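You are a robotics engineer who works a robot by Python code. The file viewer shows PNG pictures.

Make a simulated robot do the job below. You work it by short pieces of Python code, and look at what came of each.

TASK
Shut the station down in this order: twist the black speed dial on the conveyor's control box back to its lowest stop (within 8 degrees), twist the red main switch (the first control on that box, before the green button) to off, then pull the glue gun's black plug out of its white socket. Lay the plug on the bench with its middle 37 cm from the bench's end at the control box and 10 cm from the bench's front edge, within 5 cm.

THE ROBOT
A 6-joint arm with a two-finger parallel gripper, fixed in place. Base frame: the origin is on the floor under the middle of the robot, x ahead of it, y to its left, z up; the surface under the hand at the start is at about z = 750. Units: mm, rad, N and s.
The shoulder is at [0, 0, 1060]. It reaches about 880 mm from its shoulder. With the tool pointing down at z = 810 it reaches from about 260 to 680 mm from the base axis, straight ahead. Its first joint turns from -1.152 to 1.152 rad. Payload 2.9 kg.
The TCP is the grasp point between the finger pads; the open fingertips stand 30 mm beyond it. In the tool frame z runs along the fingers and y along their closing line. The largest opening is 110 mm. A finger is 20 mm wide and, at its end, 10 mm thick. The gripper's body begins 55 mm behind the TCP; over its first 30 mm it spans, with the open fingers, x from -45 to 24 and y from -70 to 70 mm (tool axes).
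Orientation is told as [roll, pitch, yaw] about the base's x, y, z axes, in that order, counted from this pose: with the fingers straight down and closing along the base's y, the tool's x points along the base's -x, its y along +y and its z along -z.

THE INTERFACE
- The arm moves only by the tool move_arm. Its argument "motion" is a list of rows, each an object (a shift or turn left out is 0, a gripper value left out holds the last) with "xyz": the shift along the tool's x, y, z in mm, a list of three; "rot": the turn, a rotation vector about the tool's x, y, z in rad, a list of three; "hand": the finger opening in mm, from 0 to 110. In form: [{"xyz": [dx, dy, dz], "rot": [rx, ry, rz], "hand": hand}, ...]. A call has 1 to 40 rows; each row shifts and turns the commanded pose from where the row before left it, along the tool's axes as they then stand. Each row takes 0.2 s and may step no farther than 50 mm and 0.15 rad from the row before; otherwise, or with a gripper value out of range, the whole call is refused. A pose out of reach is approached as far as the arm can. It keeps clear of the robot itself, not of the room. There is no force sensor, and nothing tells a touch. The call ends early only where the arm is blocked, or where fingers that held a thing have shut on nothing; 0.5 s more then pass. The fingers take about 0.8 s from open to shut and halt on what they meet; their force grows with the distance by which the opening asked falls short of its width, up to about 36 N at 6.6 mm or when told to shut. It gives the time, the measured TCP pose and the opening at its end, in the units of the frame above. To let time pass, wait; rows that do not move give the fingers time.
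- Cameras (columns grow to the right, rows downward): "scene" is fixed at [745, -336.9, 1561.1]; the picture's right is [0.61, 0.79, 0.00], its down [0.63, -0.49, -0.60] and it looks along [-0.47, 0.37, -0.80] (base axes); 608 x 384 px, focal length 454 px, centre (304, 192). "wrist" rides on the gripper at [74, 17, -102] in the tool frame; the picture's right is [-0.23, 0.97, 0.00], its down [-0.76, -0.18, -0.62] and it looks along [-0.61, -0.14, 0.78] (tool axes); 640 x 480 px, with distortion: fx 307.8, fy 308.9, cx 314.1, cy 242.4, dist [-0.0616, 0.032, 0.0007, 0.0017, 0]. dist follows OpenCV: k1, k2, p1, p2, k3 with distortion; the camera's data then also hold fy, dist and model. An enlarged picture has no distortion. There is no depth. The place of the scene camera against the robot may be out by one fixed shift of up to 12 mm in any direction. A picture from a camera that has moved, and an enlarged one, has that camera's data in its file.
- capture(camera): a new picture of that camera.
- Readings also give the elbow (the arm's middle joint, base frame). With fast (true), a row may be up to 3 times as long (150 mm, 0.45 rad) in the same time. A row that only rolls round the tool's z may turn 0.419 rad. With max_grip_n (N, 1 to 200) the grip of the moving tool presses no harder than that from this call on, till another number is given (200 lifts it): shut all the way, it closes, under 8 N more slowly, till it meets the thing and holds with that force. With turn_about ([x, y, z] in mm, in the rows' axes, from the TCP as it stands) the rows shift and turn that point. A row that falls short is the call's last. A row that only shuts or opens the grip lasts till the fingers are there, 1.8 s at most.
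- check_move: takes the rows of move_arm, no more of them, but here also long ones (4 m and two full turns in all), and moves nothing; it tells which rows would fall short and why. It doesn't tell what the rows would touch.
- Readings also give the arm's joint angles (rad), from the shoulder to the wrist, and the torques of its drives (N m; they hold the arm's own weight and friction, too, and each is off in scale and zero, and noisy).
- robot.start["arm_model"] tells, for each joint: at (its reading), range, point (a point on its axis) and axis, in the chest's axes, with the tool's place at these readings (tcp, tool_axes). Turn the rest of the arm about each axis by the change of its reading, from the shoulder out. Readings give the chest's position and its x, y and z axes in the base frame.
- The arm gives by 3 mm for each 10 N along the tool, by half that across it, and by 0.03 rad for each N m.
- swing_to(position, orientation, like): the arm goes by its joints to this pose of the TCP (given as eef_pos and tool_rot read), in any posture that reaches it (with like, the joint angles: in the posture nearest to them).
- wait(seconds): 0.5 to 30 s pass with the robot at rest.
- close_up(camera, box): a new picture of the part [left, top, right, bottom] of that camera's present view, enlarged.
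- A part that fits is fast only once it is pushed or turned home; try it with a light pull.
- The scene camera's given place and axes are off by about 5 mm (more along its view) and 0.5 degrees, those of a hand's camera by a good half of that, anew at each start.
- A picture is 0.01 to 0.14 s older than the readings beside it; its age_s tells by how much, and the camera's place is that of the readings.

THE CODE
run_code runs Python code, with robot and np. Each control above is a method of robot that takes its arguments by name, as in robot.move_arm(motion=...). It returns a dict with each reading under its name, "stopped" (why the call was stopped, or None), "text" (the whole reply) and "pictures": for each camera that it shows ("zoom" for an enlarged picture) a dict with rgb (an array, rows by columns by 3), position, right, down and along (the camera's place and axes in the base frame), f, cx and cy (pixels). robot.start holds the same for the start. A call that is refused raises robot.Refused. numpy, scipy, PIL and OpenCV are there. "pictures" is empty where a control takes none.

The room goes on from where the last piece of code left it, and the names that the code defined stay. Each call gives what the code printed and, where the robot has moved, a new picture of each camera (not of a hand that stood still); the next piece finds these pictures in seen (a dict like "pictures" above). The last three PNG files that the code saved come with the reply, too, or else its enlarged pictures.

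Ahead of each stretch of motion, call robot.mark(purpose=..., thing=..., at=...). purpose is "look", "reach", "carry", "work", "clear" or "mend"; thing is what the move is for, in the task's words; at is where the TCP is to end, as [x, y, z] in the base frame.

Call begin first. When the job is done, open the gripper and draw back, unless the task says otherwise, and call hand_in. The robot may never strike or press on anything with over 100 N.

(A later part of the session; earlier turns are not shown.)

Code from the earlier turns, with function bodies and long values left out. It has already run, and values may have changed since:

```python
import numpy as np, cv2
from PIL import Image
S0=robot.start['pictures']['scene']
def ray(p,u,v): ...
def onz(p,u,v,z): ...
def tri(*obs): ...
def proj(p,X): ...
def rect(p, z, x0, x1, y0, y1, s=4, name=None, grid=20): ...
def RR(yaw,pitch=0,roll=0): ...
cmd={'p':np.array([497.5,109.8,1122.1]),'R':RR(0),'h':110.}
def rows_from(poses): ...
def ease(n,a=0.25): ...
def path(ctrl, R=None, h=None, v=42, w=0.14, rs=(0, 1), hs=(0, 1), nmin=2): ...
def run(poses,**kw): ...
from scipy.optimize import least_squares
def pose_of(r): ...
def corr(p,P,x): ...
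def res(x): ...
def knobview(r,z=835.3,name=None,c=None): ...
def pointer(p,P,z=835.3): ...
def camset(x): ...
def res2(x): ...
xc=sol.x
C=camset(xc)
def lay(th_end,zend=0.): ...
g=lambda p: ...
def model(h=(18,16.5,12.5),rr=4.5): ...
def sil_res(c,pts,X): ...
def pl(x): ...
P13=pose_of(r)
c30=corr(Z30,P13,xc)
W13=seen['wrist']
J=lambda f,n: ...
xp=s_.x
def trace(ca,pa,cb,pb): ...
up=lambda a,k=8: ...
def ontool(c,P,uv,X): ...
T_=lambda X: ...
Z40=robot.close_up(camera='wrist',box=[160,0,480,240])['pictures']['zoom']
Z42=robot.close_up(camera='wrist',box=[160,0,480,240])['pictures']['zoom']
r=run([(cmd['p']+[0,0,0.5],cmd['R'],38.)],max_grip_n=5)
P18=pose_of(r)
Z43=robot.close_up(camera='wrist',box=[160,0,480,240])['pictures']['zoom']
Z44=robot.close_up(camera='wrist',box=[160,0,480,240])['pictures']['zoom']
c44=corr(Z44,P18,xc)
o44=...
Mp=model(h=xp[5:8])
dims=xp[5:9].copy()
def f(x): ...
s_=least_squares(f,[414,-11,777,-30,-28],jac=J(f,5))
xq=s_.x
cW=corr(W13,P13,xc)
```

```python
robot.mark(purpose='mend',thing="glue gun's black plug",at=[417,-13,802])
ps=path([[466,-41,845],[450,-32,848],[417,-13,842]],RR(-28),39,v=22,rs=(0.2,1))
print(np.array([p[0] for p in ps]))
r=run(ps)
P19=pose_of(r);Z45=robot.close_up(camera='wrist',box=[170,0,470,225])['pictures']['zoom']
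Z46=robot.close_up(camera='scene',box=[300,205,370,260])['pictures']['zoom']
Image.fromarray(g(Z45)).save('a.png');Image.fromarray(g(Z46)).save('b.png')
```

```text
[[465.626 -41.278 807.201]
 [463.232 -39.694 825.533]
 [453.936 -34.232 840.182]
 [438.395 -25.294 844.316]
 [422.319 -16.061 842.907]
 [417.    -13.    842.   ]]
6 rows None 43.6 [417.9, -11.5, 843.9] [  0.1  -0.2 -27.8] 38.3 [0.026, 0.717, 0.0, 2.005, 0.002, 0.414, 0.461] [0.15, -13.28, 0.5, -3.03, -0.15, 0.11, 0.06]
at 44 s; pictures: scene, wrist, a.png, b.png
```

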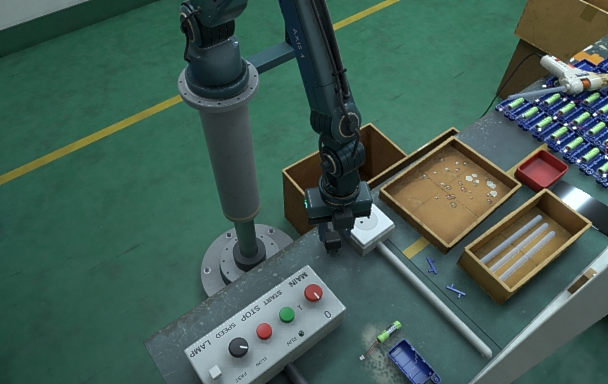

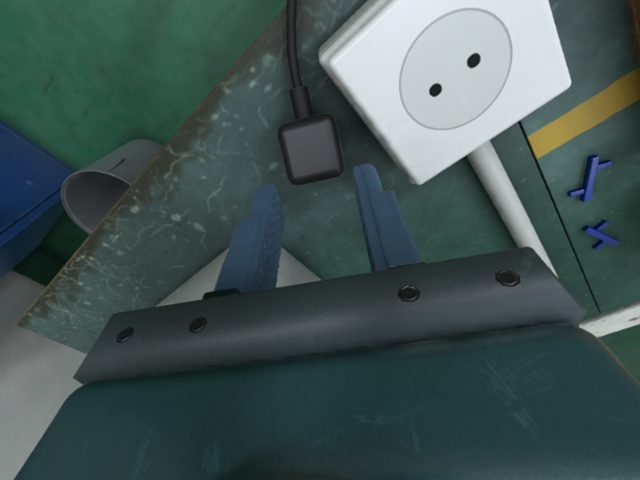

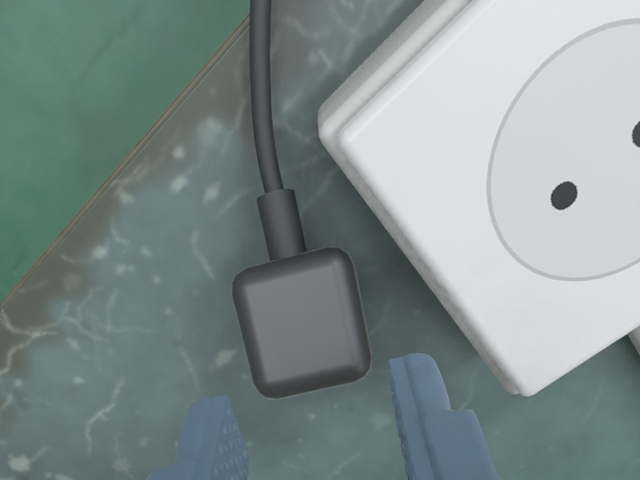

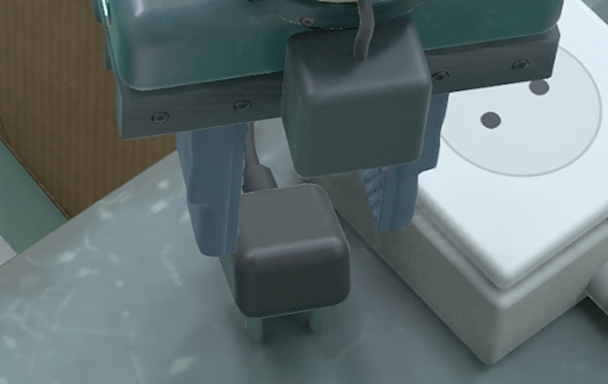

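```python
c45=corr(Z45,P19,xc);c46=corr(Z46,None,xc)
o45=[(233,286),(241,330),(253,382),(270,398),(315,389),(360,379),(371,362),(362,310),(350,260),(335,248),(255,266),(240,274)]
o46=[(222,268),(233,298),(248,316),(290,312),(335,305),(350,290),(349,252),(335,215),(318,186),(285,187),(250,192)]
def f(x):
    X=pl(x).apply(Mp)+x[:3];pins=pl(x).apply([[0,-9.5,-dims[3]],[0,9.5,-dims[3]]])+x[:3]
    return np.r_[sil_res(c45,o45,X)/3,sil_res(c46,o46,X)/3,(proj(c46,pins[0])-(254,341))/3,(proj(c46,pins[1])-(317,332))/3]
s_=least_squares(f,xq,jac=J(f,5));xq=s_.x;print(xq,s_.cost,np.hypot(xq[0]-450.5,xq[1]+29),P19[1].T@(xq[:3]-P19[0]))
print('pins',pl(xq).apply([[0,-9.5,-dims[3]],[0,9.5,-dims[3]]])+xq[:3],'relief',pl(xq).apply([-34,0,0])+xq[:3])
print([onz(c45,*uv,z).round(0).tolist() for uv,z in [((274,190),765),((265,140),759),((261,80),756),((260,10),753)]])
```

```text
[411.091  -9.517 779.328 -28.453 -23.202] 2.2216644259340743 43.96256567337916 [ 7.141 -1.556 64.548]
pins [[417.169 -23.616 751.187]
 [426.222  -6.911 751.187]] relief [383.615   5.372 765.933]
[[382.0, 6.0, 765.0], [372.0, 11.0, 759.0], [362.0, 19.0, 756.0], [351.0, 29.0, 753.0]]
at 44 s; pictures: none, as the robot has not moved
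```

```python
G3=np.array([416.9,-12.7,802.]);R3=RR(-28.5)
r=run([(np.array([G3[0],G3[1],z]),R3,None) for z in (835,823,812,805,802)]+[(G3,R3,0)],max_grip_n=20)
rg=r;P20=pose_of(r);Z47=robot.close_up(camera='wrist',box=[160,0,480,240])['pictures']['zoom']
if r['stopped'] is None and 31<r['grip_width']<35:
    robot.mark(purpose='mend',thing="glue gun's black plug",at=[430.9,-22.7,800])
    r=run(path([G3+[2,-1.5,4],G3+[15,-10.5,4],G3+[14,-10,-2]],RR(-33),v=5))
    P21=pose_of(r);Z48=robot.close_up(camera='wrist',box=[160,0,480,240])['pictures']['zoom']
    Image.fromarray(np.hstack([g(Z47),g(Z48)])).save('a.png')
```

```text
6 rows None 45.6 [418.6, -11.7, 802.5] [  0.   -0.1 -28.5] 33.4 [0.028, 0.819, 0.0, 1.991, 0.0, 0.33, 0.471] [-0.45, -13.91, 0.25, -2.7, -0.09, 0.06, 0.04]
6 rows None 47.0 [431.3, -23.3, 802.8] [ -0.1   0.2 -33.1] 33.1 [0.052, 0.838, 0.0, 1.934, -0.002, 0.375, 0.524] [-1.24, -12.75, 0.32, -3.54, -0.19, -0.32, 0.07]
at 47 s; pictures: scene, wrist, a.png
```

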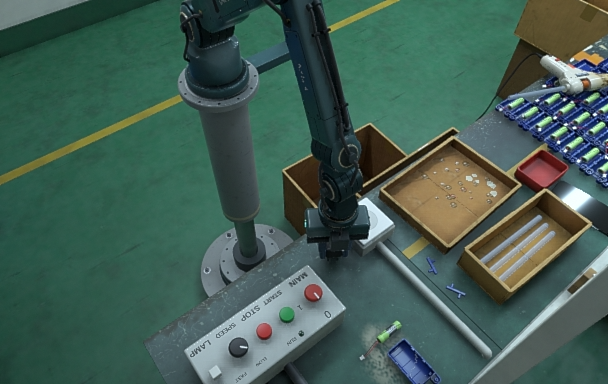

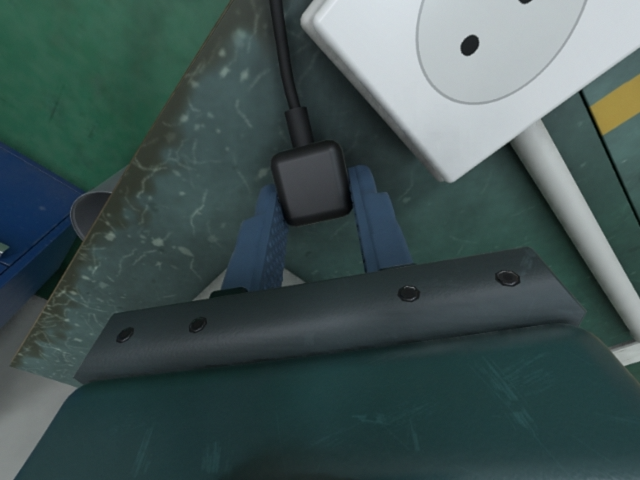

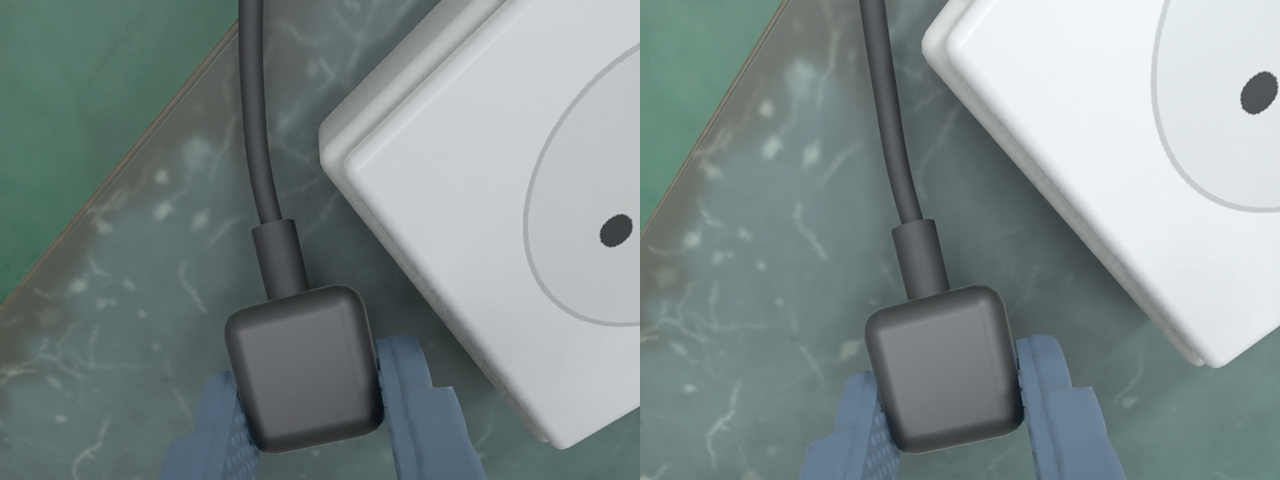

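```python
robot.mark(purpose='clear',thing="glue gun's black plug",at=[431,-23,950])
r=run([(cmd['p'],cmd['R'],38.5)],max_grip_n=5)
P22=pose_of(r);Z49=robot.close_up(camera='wrist',box=[160,0,480,240])['pictures']['zoom']
Image.fromarray(np.hstack([g(Z48),g(Z49)])).save('a.png')
```

```text
1 rows None 48.1 [431.9, -22.3, 801.4] [ -0.2   0.2 -33.1] 44.8 [0.052, 0.841, 0.0, 1.93, 0.0, 0.374, 0.525] [-0.46, -14.29, 0.23, -2.95, -0.11, 0.09, 0.04]
at 48 s; pictures: scene, wrist, a.png
```

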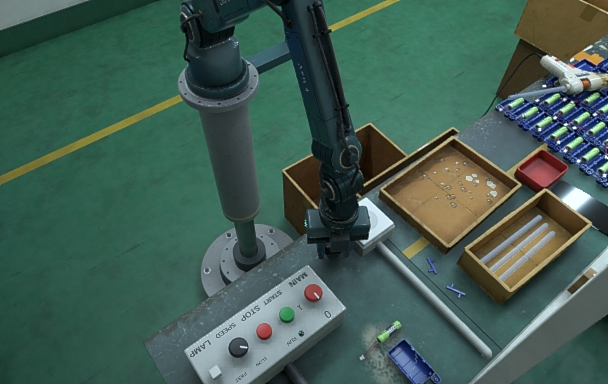

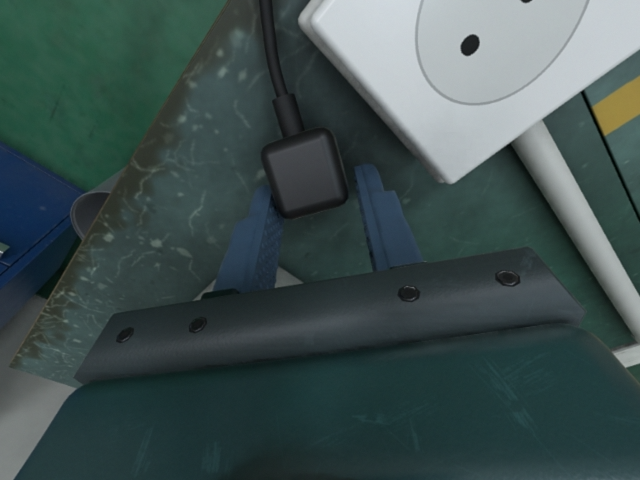

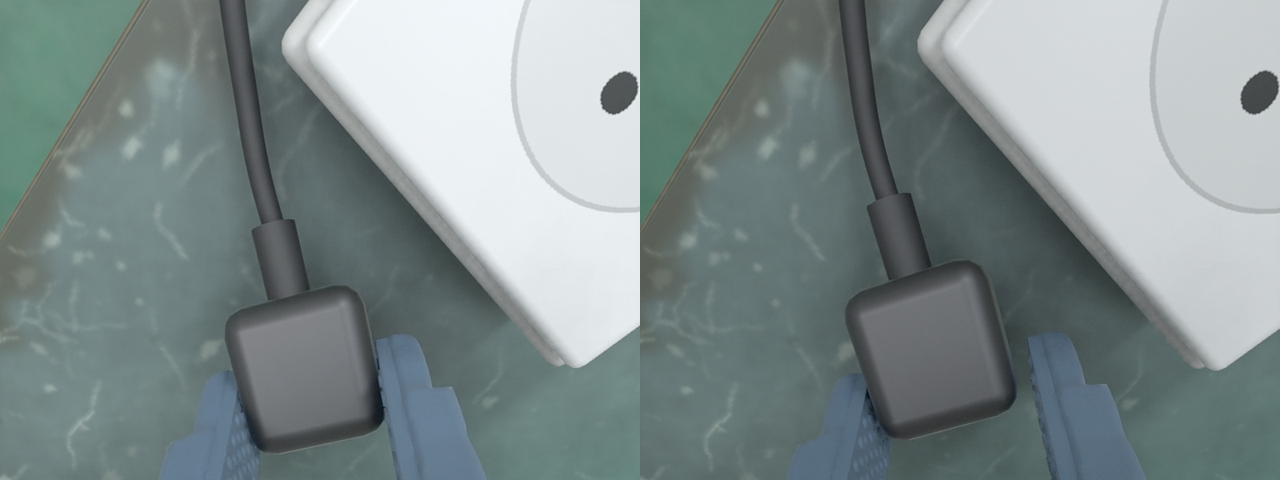

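```python
r=run([(cmd['p'],cmd['R'],52.)],max_grip_n=200)
P23=pose_of(r);Z50=robot.close_up(camera='wrist',box=[160,0,480,240])['pictures']['zoom']
Image.fromarray(np.hstack([g(Z49),g(Z50)])).save('a.png')
```

```text
1 rows None 49.2 [431.9, -22.3, 801.3] [ -0.2   0.2 -33.1] 52.3 [0.052, 0.841, 0.0, 1.93, 0.0, 0.374, 0.525] [-0.74, -14.29, 0.3, -2.91, -0.09, 0.09, 0.03]
at 49 s; pictures: scene, wrist, a.png
```

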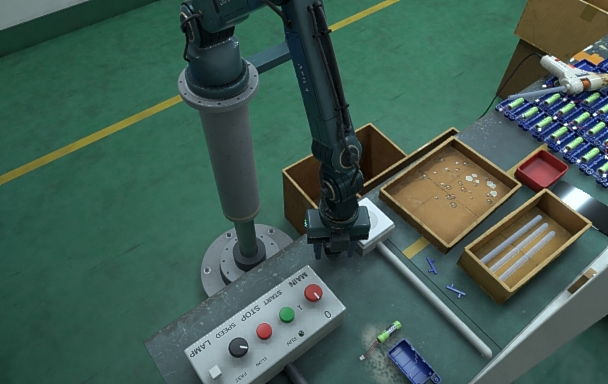

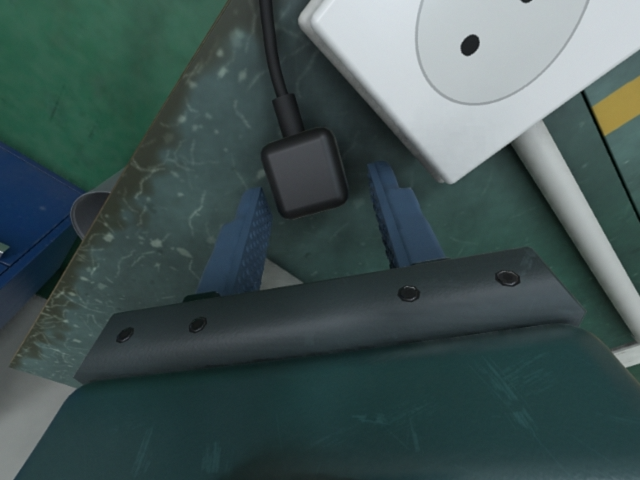

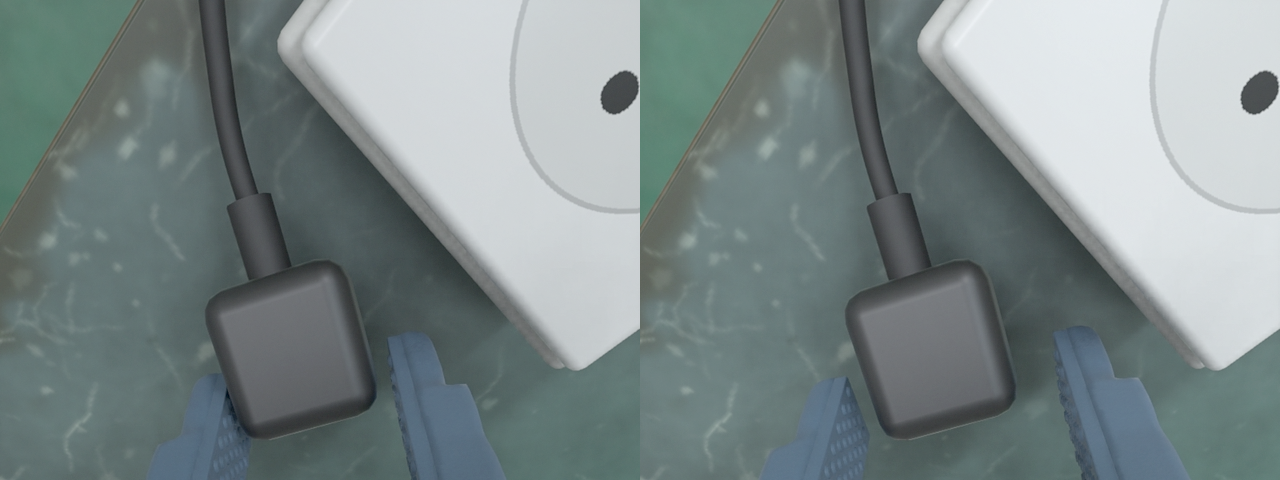

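```python
robot.mark(purpose='clear',thing="glue gun's black plug",at=[431,-23,950])
r=run(path([[430.9,-22.7,950]],h=110,v=35,hs=(0.4,1)))
P24=pose_of(r);Z51=robot.close_up(camera='wrist',box=[220,10,420,160])['pictures']['zoom']
Z52=robot.close_up(camera='scene',box=[300,205,370,260])['pictures']['zoom']
Z53=robot.close_up(camera='scene',box=[170,250,360,384])['pictures']['zoom']
Image.fromarray(g(Z51)).save('a.png');Image.fromarray(g(Z52)).save('b.png');_=rect(corr(Z53,None,xc),838,430,570,-360,-80,3,'c.png',0)
```

```text
6 rows None 50.8 [430.0, -21.1, 951.4] [  0.1  -0.1 -32.9] 109.8 [0.052, 0.503, 0.0, 1.915, -0.002, 0.723, 0.525] [-0.63, -12.46, 0.2, -4.26, -0.05, 0.11, 0.06]
at 51 s; pictures: scene, wrist, a.png, b.png, c.png
```

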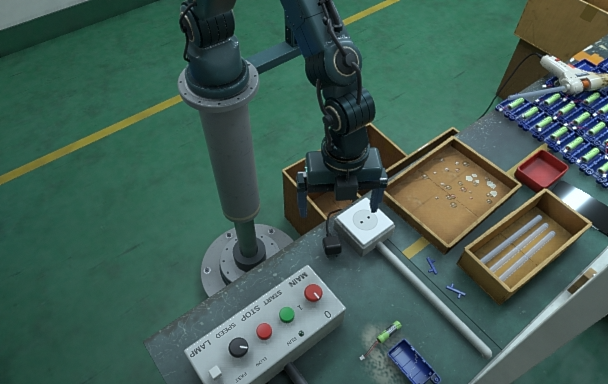

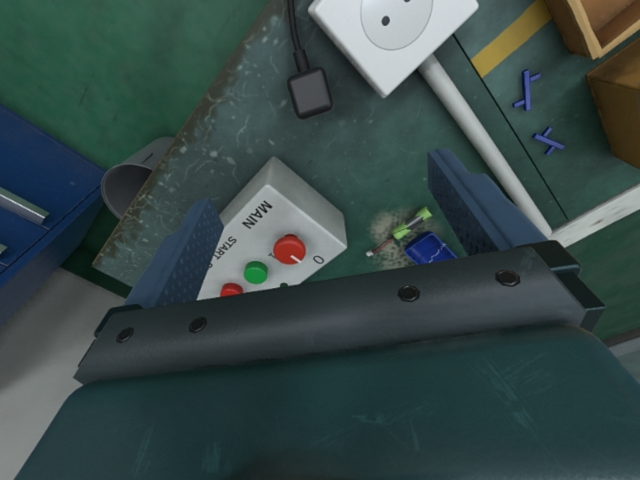

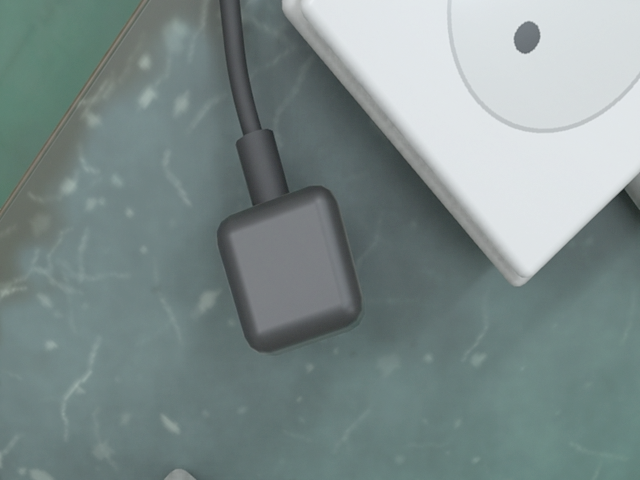

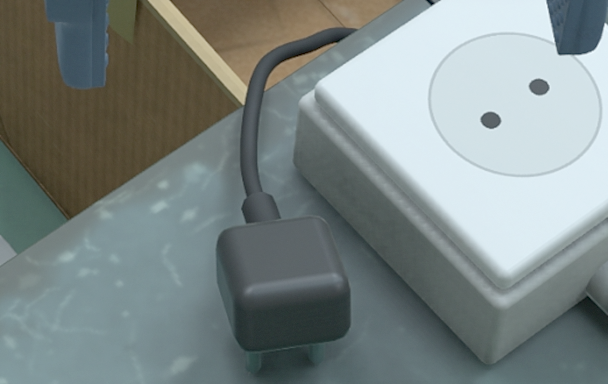

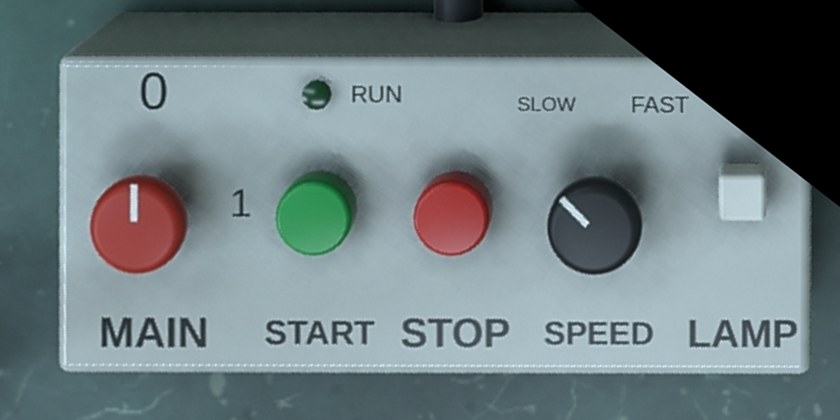

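```python
robot.wait(seconds=4)
Z54=robot.close_up(camera='scene',box=[300,205,370,260])['pictures']['zoom']
gr=lambda p:cv2.cvtColor(p['rgb'],cv2.COLOR_RGB2GRAY)[190:380,200:370].astype('f4')
print('creep px',cv2.phaseCorrelate(gr(Z52),gr(Z54)))
c51=corr(Z51,P24,xc);c52=corr(Z52,None,xc)
o51=[(218,232),(228,280),(246,337),(262,352),(350,325),(360,308),(350,255),(334,197),(318,186),(232,213)]
o52=[(218,243),(218,285),(232,333),(248,351),(295,346),(338,339),(350,325),(349,287),(335,245),(318,217),(235,227)]
def f(x):
    X=pl(x).apply(Mp)+x[:3];pins=pl(x).apply([[0,-9.5,-dims[3]],[0,9.5,-dims[3]]])+x[:3]
    return np.r_[sil_res(c51,o51,X)/3,sil_res(c52,o52,X)/3,(proj(c52,pins[0])-(253,370))/3,(proj(c52,pins[1])-(317,362))/3]
s_=least_squares(f,xq+[10,-9,0,0,0],jac=J(f,5));x=s_.x;print(x,s_.cost,'from end',x[1]+399,'from front',x[0]-350.5,'off',np.hypot(x[0]-450.5,x[1]+29))
S=robot.capture(camera='scene')['pictures']['scene'];Image.fromarray(np.vstack([up(S0['rgb'],2),up(S['rgb'],2)])).save('a.png')
```

```text
creep px ((-0.015279553805115142, -0.014950366385278357), 0.9528426510316355)
[419.302 -16.505 778.921 -29.282 -20.346] 1.4518043171023798 from end 382.49470928818994 from front 68.80174465524772 off 33.607274461829604
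at 55 s; pictures: scene, wrist, a.png
```

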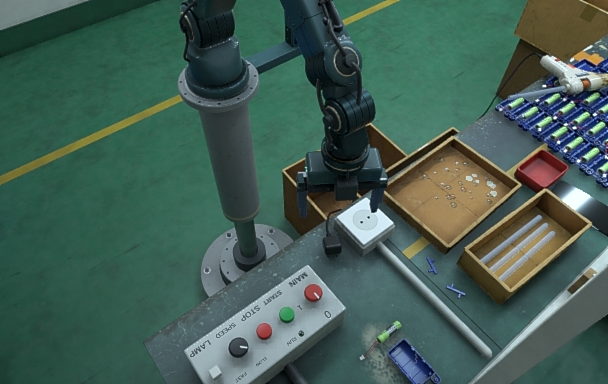

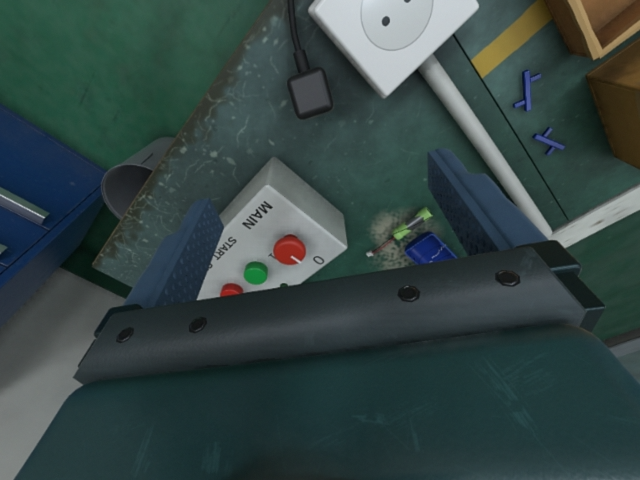

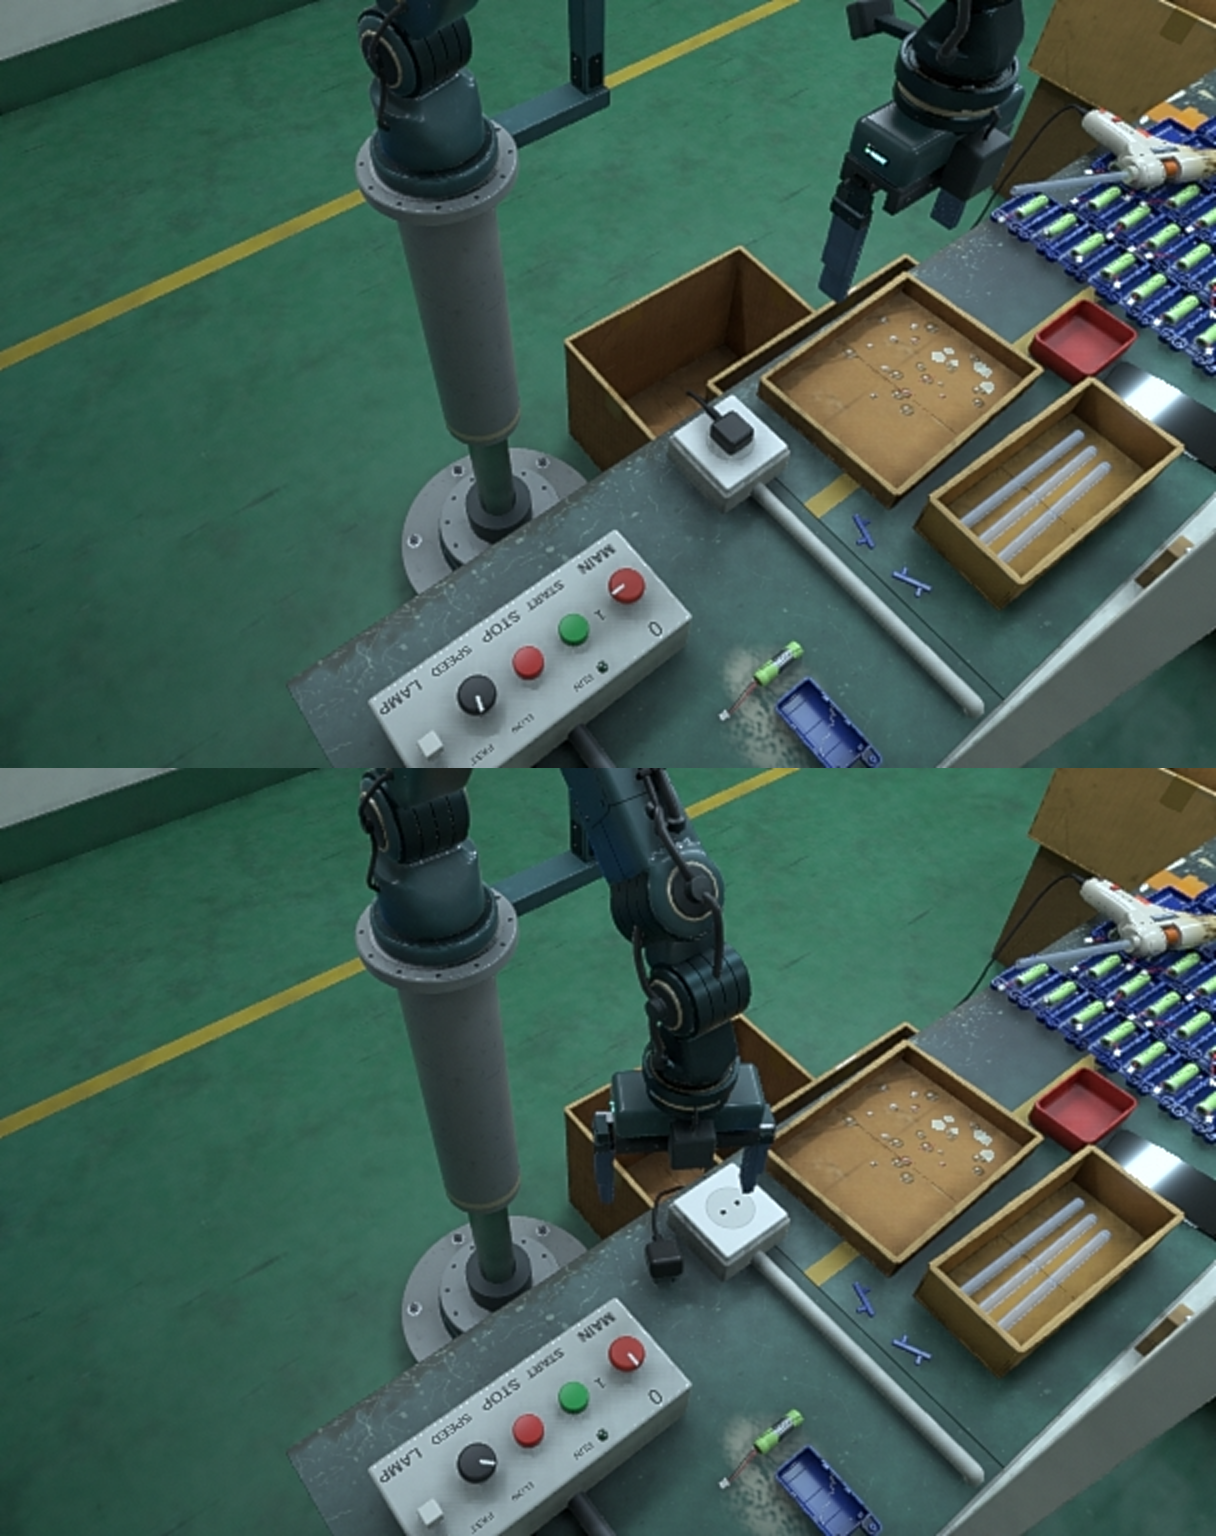

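Request:
hand_in()

```text
Handed in.
```

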